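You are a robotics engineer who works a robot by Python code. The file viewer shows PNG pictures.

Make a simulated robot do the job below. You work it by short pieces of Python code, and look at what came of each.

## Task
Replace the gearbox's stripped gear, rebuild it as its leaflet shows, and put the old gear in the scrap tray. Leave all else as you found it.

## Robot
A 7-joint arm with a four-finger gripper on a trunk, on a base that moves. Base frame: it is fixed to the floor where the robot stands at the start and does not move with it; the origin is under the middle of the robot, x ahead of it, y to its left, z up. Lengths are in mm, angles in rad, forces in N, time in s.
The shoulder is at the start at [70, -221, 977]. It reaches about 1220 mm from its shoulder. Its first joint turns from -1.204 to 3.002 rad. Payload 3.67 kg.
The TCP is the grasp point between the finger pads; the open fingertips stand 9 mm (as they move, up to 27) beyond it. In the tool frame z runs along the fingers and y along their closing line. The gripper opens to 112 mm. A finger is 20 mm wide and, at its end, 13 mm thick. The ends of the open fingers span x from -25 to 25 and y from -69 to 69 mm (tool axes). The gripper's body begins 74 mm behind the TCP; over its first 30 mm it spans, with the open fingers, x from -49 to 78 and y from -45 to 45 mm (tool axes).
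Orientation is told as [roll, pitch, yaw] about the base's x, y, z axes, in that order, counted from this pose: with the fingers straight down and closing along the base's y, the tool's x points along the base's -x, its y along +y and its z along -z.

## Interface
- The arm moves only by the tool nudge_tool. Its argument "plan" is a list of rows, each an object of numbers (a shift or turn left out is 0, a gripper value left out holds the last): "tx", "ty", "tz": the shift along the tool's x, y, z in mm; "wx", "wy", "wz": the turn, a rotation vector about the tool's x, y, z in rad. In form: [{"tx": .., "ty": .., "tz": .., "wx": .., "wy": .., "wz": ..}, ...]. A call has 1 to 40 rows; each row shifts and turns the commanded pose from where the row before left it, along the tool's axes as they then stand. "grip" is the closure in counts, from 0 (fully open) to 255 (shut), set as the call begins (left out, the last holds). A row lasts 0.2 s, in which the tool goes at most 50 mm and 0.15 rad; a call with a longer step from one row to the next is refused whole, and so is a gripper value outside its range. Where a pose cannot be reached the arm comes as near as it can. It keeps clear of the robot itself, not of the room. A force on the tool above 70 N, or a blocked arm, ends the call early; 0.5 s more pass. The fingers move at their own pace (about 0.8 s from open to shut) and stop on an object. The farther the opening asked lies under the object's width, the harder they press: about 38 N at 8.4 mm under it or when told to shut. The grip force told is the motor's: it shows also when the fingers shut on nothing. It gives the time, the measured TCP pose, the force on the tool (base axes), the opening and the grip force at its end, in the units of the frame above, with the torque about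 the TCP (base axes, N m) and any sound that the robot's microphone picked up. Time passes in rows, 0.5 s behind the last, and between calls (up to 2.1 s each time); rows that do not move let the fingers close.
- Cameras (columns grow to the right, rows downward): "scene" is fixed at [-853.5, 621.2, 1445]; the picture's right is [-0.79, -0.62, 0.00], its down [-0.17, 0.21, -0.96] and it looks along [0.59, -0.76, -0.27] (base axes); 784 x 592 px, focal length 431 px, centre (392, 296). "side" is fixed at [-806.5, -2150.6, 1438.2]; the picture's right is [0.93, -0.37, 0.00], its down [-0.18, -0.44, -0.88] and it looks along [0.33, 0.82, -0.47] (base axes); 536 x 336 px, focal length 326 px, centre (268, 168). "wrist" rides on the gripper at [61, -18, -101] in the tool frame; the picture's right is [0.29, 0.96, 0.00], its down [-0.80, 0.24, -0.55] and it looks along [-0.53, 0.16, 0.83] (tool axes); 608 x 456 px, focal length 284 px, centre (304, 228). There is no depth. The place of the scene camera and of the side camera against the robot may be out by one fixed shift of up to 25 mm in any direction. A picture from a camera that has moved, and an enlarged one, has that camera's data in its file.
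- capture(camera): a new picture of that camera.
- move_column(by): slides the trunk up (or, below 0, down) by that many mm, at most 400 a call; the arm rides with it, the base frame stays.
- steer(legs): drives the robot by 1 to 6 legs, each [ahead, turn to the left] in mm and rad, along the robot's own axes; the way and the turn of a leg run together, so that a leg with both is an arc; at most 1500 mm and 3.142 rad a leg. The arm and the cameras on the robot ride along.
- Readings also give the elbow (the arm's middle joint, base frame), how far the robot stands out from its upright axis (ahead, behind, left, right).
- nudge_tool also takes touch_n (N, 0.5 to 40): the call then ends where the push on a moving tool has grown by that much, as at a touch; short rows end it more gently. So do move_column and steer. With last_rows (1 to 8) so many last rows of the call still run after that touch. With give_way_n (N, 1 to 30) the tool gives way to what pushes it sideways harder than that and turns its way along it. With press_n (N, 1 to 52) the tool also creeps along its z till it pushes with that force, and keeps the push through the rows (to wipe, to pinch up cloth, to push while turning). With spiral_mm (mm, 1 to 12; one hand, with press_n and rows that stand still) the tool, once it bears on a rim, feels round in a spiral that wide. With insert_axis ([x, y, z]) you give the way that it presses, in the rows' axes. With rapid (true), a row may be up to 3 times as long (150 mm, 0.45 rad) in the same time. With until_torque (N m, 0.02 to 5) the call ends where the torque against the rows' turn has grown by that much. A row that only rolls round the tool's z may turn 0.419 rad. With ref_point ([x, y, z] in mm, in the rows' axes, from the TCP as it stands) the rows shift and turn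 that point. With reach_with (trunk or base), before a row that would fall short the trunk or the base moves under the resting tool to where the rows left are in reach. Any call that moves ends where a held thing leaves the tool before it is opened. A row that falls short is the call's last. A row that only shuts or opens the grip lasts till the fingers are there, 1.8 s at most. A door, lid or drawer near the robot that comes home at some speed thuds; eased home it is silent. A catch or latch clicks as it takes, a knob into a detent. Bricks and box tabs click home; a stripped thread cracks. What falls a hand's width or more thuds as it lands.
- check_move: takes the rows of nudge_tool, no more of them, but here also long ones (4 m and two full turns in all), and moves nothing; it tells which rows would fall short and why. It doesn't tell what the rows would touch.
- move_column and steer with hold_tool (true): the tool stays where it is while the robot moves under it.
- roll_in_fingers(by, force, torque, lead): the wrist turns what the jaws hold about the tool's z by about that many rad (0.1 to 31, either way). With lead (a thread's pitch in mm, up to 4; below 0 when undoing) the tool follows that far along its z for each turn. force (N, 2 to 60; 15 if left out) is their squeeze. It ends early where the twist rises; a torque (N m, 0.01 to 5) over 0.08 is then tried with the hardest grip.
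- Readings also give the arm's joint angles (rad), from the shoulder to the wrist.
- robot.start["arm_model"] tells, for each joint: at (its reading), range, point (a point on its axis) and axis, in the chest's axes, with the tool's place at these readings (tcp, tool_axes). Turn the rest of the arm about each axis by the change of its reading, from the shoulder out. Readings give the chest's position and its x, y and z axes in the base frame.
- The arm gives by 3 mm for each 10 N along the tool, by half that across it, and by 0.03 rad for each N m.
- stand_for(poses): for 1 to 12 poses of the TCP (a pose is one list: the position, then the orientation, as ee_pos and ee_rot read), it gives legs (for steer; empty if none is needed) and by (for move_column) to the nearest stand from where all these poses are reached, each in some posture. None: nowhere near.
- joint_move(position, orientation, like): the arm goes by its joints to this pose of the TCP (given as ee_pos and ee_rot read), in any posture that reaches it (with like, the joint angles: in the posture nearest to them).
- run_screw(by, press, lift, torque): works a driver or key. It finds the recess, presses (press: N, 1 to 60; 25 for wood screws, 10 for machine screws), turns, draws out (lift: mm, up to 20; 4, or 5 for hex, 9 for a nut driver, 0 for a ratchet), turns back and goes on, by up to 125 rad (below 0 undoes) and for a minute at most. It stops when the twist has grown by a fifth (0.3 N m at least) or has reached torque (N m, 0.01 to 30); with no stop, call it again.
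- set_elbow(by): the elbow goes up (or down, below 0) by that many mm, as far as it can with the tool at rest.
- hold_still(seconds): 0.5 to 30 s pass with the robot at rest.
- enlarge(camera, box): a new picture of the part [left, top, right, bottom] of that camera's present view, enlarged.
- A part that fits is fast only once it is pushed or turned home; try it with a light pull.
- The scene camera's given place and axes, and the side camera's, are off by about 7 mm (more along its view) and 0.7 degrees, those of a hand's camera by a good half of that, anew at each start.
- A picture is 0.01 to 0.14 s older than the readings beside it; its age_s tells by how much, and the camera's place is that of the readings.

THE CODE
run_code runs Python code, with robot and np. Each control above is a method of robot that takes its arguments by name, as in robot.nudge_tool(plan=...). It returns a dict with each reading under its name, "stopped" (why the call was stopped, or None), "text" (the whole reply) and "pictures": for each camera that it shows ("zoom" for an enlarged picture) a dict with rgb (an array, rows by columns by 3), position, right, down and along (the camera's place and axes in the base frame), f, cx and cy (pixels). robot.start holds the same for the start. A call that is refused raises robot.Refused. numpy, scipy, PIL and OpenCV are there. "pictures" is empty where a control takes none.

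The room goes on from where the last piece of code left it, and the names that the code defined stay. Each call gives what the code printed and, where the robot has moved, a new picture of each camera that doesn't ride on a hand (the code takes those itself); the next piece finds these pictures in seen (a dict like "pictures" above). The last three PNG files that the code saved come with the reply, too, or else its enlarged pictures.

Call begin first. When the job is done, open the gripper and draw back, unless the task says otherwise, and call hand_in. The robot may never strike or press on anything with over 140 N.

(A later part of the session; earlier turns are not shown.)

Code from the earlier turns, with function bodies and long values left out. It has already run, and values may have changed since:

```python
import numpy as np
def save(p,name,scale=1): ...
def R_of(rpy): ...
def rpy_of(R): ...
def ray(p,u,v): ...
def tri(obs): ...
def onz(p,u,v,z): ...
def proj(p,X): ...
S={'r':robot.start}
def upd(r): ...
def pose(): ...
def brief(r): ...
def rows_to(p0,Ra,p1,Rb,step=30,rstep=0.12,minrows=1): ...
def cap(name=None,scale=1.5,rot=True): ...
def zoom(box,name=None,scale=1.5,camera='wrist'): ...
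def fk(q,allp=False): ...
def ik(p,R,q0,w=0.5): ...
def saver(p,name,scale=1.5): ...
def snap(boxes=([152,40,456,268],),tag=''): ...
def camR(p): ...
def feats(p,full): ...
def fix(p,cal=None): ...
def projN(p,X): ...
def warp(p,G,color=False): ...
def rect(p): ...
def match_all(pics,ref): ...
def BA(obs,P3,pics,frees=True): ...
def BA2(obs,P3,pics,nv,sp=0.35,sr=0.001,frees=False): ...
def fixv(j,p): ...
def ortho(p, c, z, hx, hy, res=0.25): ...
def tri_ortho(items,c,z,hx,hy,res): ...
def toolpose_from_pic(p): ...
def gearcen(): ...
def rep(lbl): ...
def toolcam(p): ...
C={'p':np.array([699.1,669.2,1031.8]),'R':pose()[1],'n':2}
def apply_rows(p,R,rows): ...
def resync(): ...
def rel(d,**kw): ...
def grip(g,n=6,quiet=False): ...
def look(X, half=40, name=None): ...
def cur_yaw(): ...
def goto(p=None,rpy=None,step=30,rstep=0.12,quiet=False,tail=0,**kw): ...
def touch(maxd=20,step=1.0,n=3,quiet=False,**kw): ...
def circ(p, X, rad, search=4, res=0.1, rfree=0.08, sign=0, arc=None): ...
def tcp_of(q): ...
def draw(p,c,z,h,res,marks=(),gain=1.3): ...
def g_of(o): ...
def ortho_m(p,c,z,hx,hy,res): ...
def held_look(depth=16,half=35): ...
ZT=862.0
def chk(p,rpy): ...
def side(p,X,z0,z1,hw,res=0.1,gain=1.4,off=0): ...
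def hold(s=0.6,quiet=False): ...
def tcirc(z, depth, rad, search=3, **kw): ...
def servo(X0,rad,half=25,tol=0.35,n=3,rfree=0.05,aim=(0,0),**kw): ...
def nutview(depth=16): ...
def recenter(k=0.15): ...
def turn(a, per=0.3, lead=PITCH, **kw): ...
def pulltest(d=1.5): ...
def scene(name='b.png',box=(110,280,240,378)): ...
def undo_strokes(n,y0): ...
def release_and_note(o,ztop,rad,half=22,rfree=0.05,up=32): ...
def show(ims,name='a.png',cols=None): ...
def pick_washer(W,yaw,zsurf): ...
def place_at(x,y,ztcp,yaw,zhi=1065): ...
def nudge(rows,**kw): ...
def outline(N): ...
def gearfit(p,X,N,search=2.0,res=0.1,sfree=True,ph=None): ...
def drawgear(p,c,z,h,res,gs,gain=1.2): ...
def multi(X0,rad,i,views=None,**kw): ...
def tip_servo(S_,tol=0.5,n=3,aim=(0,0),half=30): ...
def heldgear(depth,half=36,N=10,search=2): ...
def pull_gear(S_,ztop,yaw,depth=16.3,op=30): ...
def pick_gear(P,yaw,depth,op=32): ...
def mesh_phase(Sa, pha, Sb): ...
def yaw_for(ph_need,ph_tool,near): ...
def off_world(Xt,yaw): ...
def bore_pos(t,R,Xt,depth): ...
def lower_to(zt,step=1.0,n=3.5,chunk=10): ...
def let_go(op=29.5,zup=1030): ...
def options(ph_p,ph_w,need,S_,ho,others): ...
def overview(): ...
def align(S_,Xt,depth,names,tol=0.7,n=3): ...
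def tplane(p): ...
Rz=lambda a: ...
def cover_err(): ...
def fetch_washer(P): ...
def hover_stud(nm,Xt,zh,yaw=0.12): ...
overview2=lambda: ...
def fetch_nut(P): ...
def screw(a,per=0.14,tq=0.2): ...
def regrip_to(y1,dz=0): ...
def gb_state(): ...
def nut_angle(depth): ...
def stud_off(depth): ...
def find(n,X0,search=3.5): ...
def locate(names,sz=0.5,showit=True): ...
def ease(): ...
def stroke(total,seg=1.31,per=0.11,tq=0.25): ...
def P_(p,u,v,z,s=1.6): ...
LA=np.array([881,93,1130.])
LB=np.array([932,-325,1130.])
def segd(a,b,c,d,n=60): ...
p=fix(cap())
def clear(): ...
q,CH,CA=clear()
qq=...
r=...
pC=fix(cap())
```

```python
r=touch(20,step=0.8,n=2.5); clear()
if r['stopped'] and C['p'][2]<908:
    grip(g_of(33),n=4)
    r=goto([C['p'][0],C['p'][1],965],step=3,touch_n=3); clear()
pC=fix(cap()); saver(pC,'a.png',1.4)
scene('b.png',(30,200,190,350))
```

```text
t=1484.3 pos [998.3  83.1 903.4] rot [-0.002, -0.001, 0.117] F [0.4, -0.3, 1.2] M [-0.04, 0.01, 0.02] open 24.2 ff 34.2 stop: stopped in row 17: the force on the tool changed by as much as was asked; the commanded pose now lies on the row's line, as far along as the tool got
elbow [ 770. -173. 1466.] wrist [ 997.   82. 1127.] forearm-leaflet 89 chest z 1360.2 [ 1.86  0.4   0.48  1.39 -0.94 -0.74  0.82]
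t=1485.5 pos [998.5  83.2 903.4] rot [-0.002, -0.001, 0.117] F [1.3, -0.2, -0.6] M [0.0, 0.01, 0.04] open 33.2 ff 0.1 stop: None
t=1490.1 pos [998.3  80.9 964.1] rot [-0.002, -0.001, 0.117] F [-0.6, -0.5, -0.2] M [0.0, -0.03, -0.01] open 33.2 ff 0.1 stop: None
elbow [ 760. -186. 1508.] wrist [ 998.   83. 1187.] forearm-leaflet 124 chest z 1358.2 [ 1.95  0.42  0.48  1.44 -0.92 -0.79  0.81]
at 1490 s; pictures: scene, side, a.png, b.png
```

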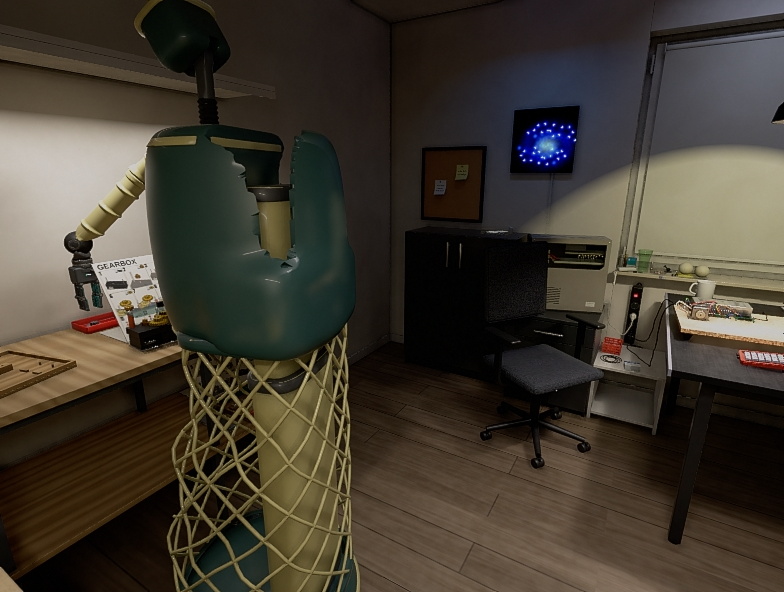

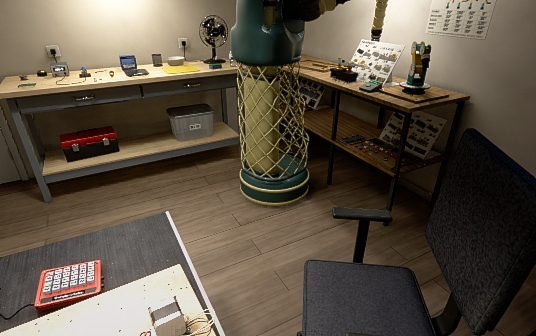

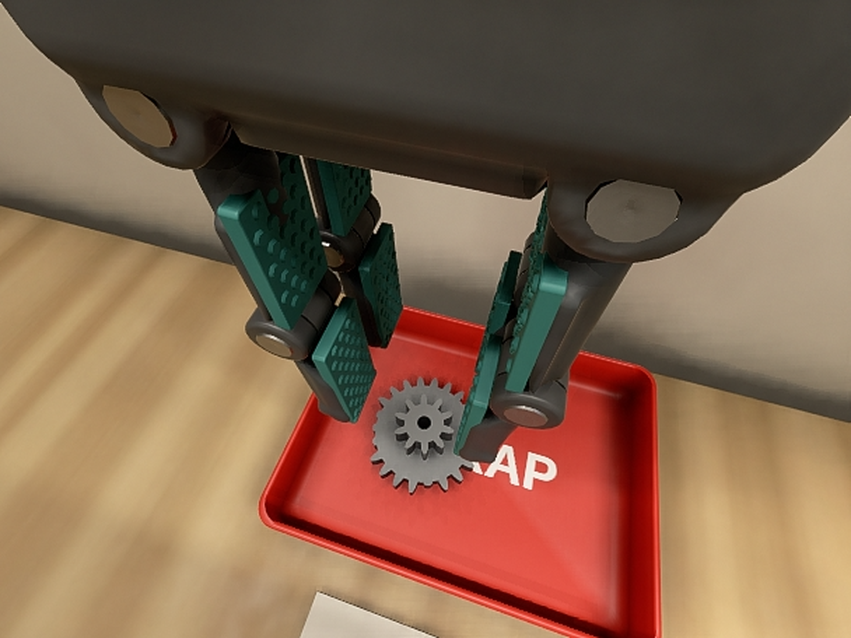

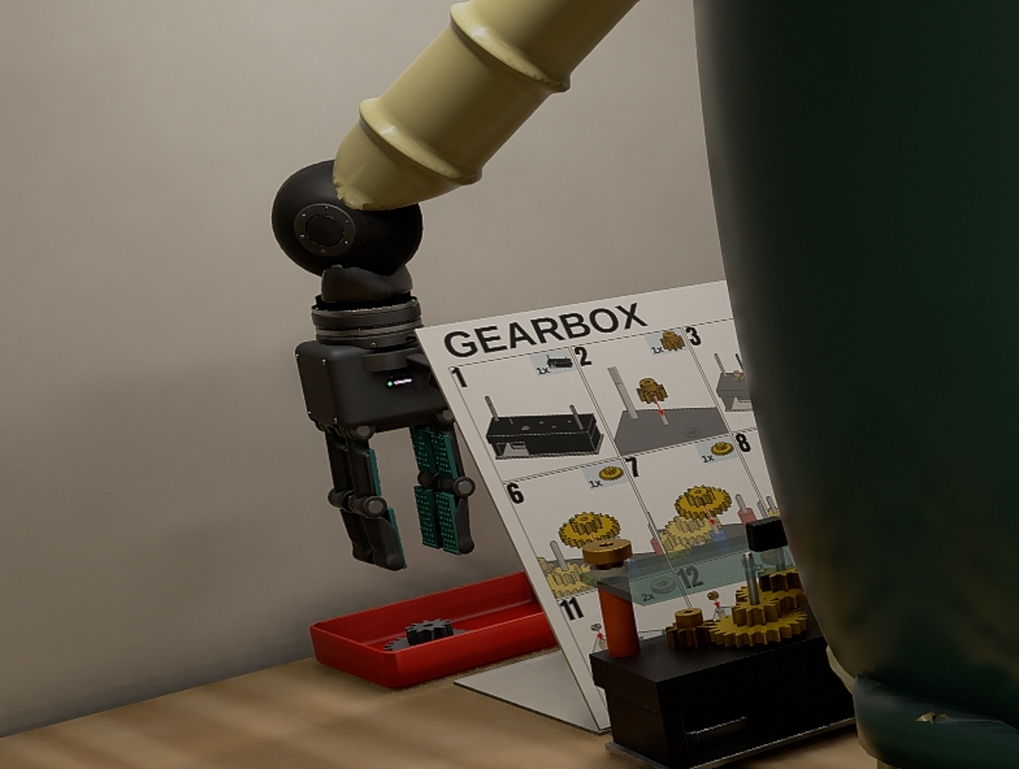

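```python
r=goto([985,160,970],0.12,step=5,touch_n=3,quiet=True)
r=goto([965,250,1000],0.12,step=10,quiet=True); clear()
r=goto([860,270,1040],0.12,step=20,quiet=True); clear()
r=goto([780,280,1090],0.12,step=20,quiet=True); clear()
r=upd(robot.steer(legs=[[-160,0]])); brief(r); resync(); clear()
grip(0,n=5)
r=goto([640,100,1110],0.1,step=20,quiet=True)
r=goto([640,-30,1110],0.1,step=20); clear()
pF=fix(cap()); saver(pF,'a.png',1.6)
scene('b.png',(60,250,220,370))
scene('c.png',(115,292,205,360))
```

```text
elbow [ 748.  -67. 1509.] wrist [ 965.  252. 1220.] forearm-leaflet 180 chest z 1359.4 [ 1.92  0.2   0.58  1.32 -0.83 -0.88  0.93]
elbow [ 717.  -56. 1581.] wrist [ 860.  272. 1259.] forearm-leaflet 219 chest z 1357.8 [ 2.08  0.15  0.56  1.59 -0.85 -0.79  1.12]
elbow [ 681.  -51. 1641.] wrist [ 780.  283. 1309.] forearm-leaflet 280 chest z 1357.6 [ 2.21  0.12  0.6   1.76 -0.84 -0.76  1.25]
t=1501.3 pos [ 631.9  226.2 1086.8] rot [-0.002, 0.001, 0.124] F [0.8, 0.1, 0.0] M [-0.01, 0.0, 0.02] open 33.2 ff 0.0 stop: None
elbow [ 534. -108. 1641.] wrist [ 630.  227. 1309.] forearm-leaflet 336 chest z 1358.4 [ 2.21  0.12  0.6   1.76 -0.84 -0.76  1.24]
t=1503.1 pos [ 631.8  225.9 1087.8] rot [0.0, 0.001, 0.124] F [0.8, -0.1, 0.7] M [-0.02, 0.0, -0.01] open 112.4 ff 0.0 stop: None
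t=1507.7 pos [ 639.6  -30.  1110.6] rot [-0.004, 0.001, 0.098] F [-0.3, 0.8, -0.2] M [-0.05, -0.01, 0.0] open 112.4 ff 0.0 stop: None
elbow [ 504. -314. 1697.] wrist [ 638.  -30. 1332.] forearm-leaflet 326 chest z 1358.9 [ 2.44  0.46  0.31  2.1  -1.   -0.67  1.13]
at 1508 s; pictures: scene, side, a.png, b.png, c.png
```

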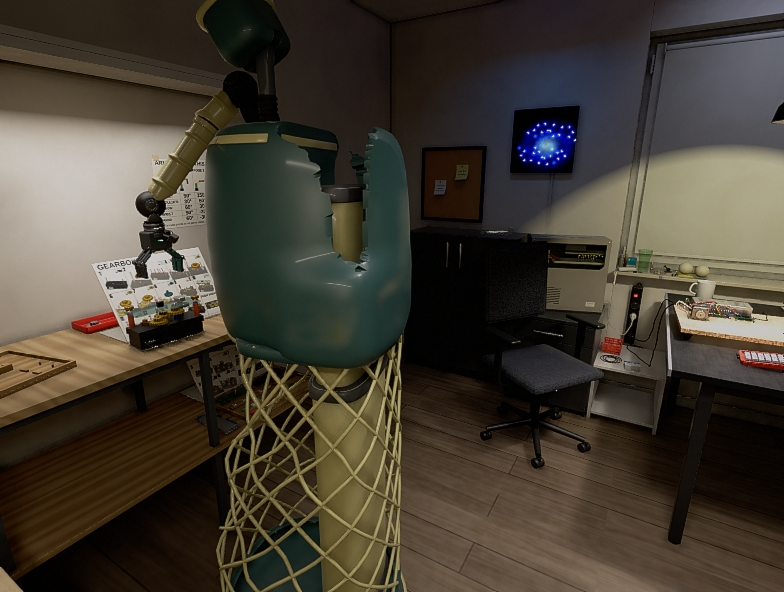

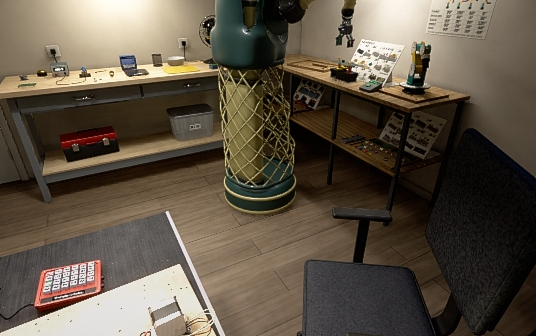

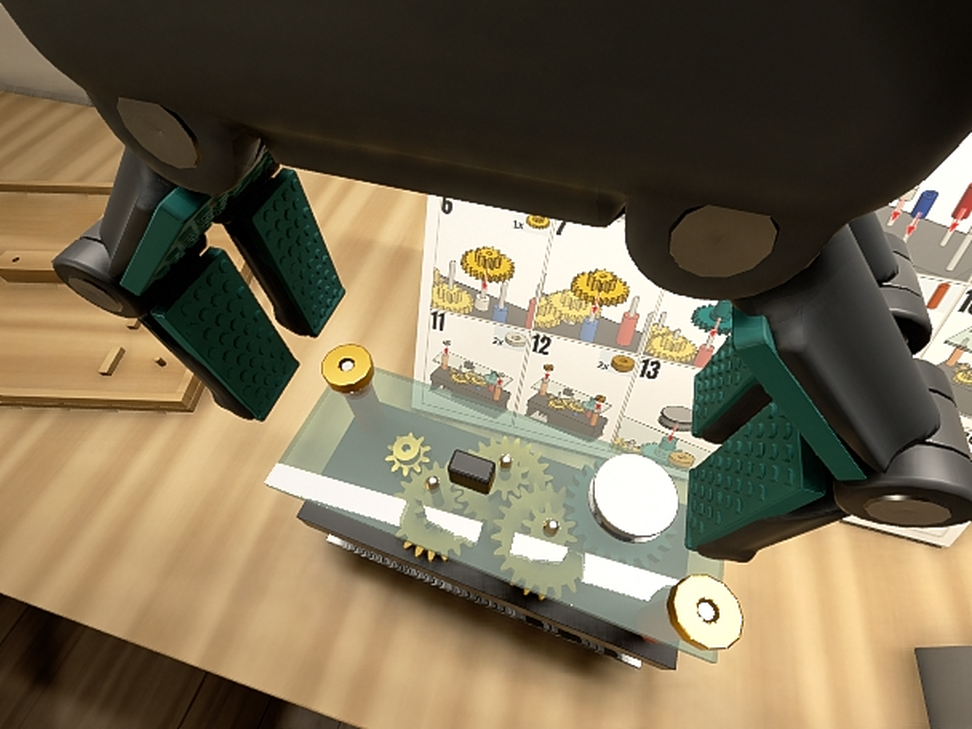

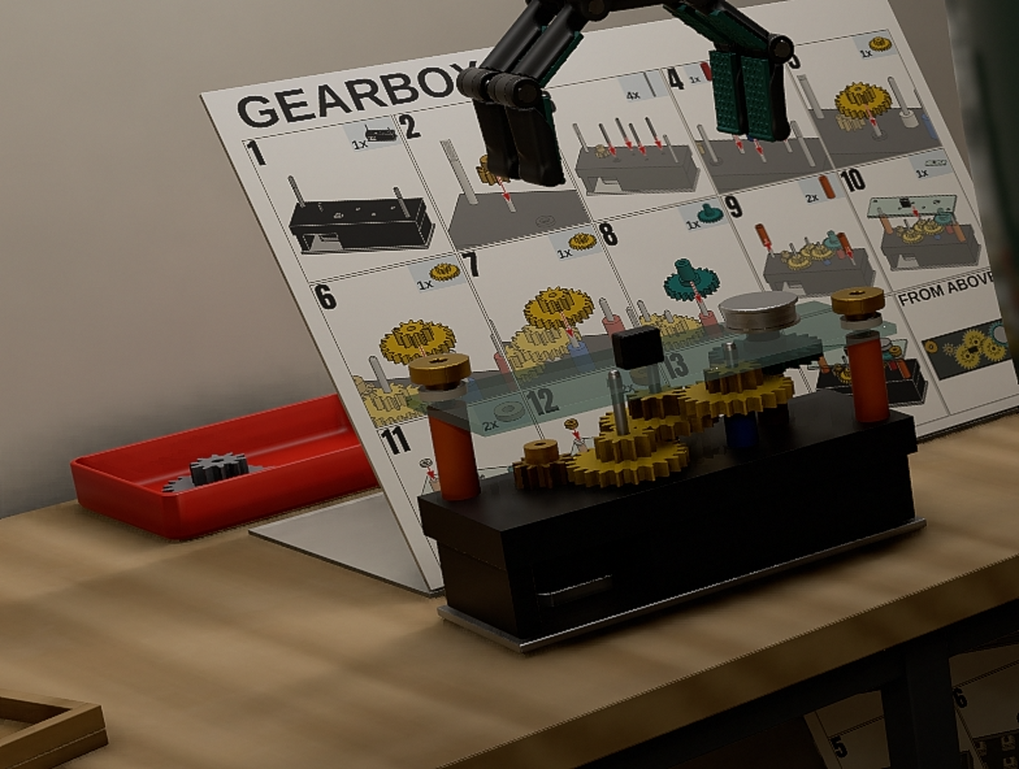

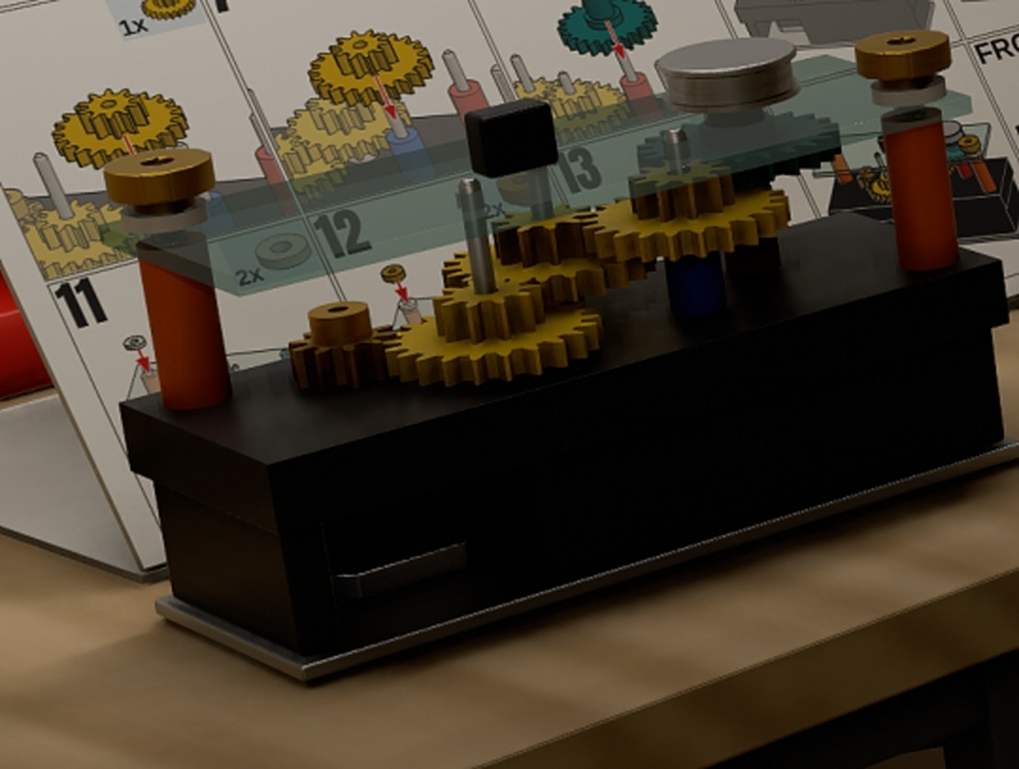

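```python
r=upd(robot.set_elbow(by=-80)); resync()
if chk([480,-30,1200],0.1):
    r=goto([480,-30,1200],0.1,step=20)
r=robot.hold_still(seconds=2); print(r['text'])
scene('b.png',(60,250,220,370))
```

```text
every row is in reach
t=1512.3 pos [ 480.1  -31.3 1198.4] rot [-0.001, -0.004, 0.106] F [0.1, -0.1, -0.8] M [0.0, 0.02, -0.02] open 112.4 ff 0.1 stop: None
time_s: 1514.3
ee_pos: [479.7, -31.2, 1198.3]
ee_rot: [-0.001, -0.004, 0.106]
force: [0.2, 0.0, 0.0]
mean force: [0.08, -0.15, 0.04]
moment: [0.0, 0.01, -0.01]
opening: 112.4
finger_force: 0.1
joint angles: [2.546, 0.709, 0.625, 2.423, -1.192, -0.972, 1.536]
elbow: [473.0, -437.9, 1680.1]
trunk travel left (down, up): [-807.0, 33.0]
robot x, y, heading: [-31.9, -57.1, 0.391]
stands out: [543.0, 280.0, 300.0, 639.0]
chest position: [-33.0, -59.5, 1357.4]
chest axes: [[0.9239, 0.3827, -0.0001], [-0.3827, 0.9239, 0.0004], [0.0003, -0.0003, 1.0]]
at 1514 s; pictures: scene, side, b.png
```

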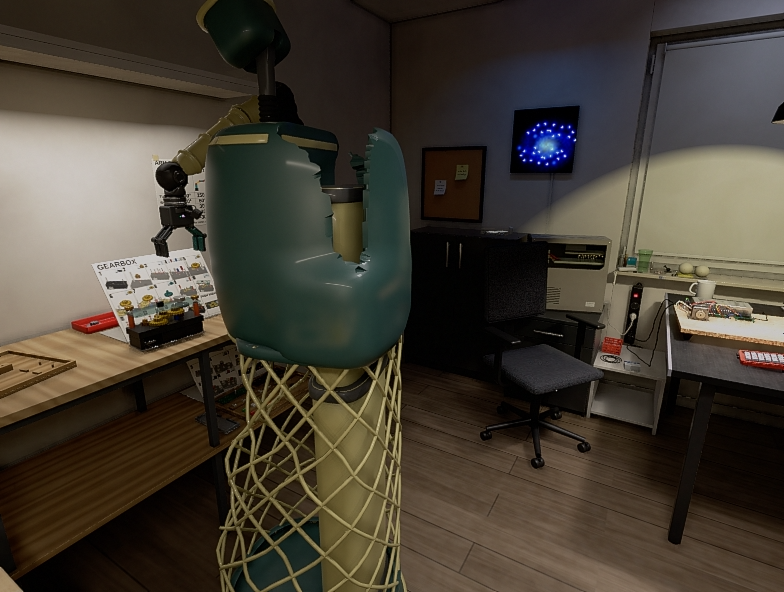

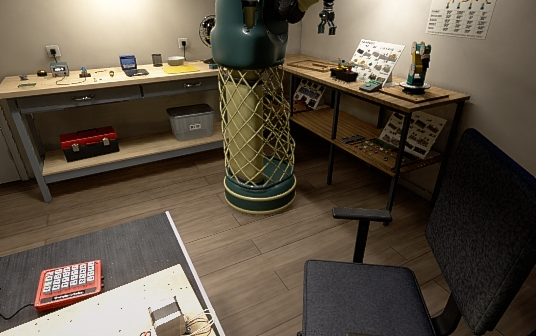

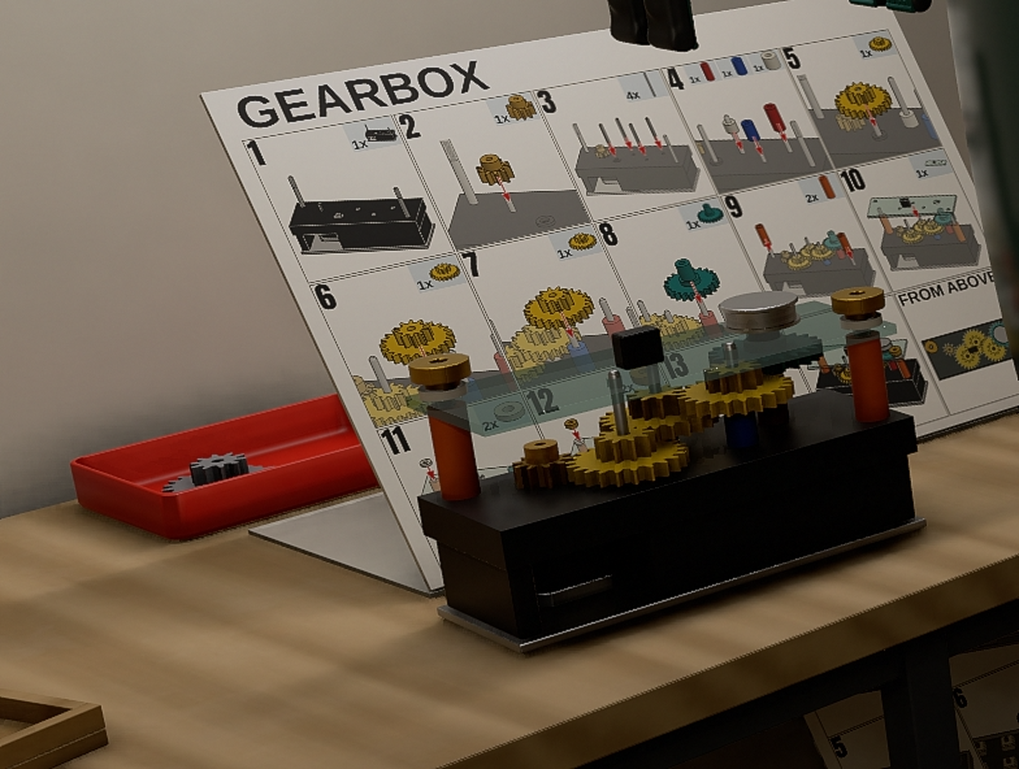

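Request:
hand_in()

```text
Handed in.
```

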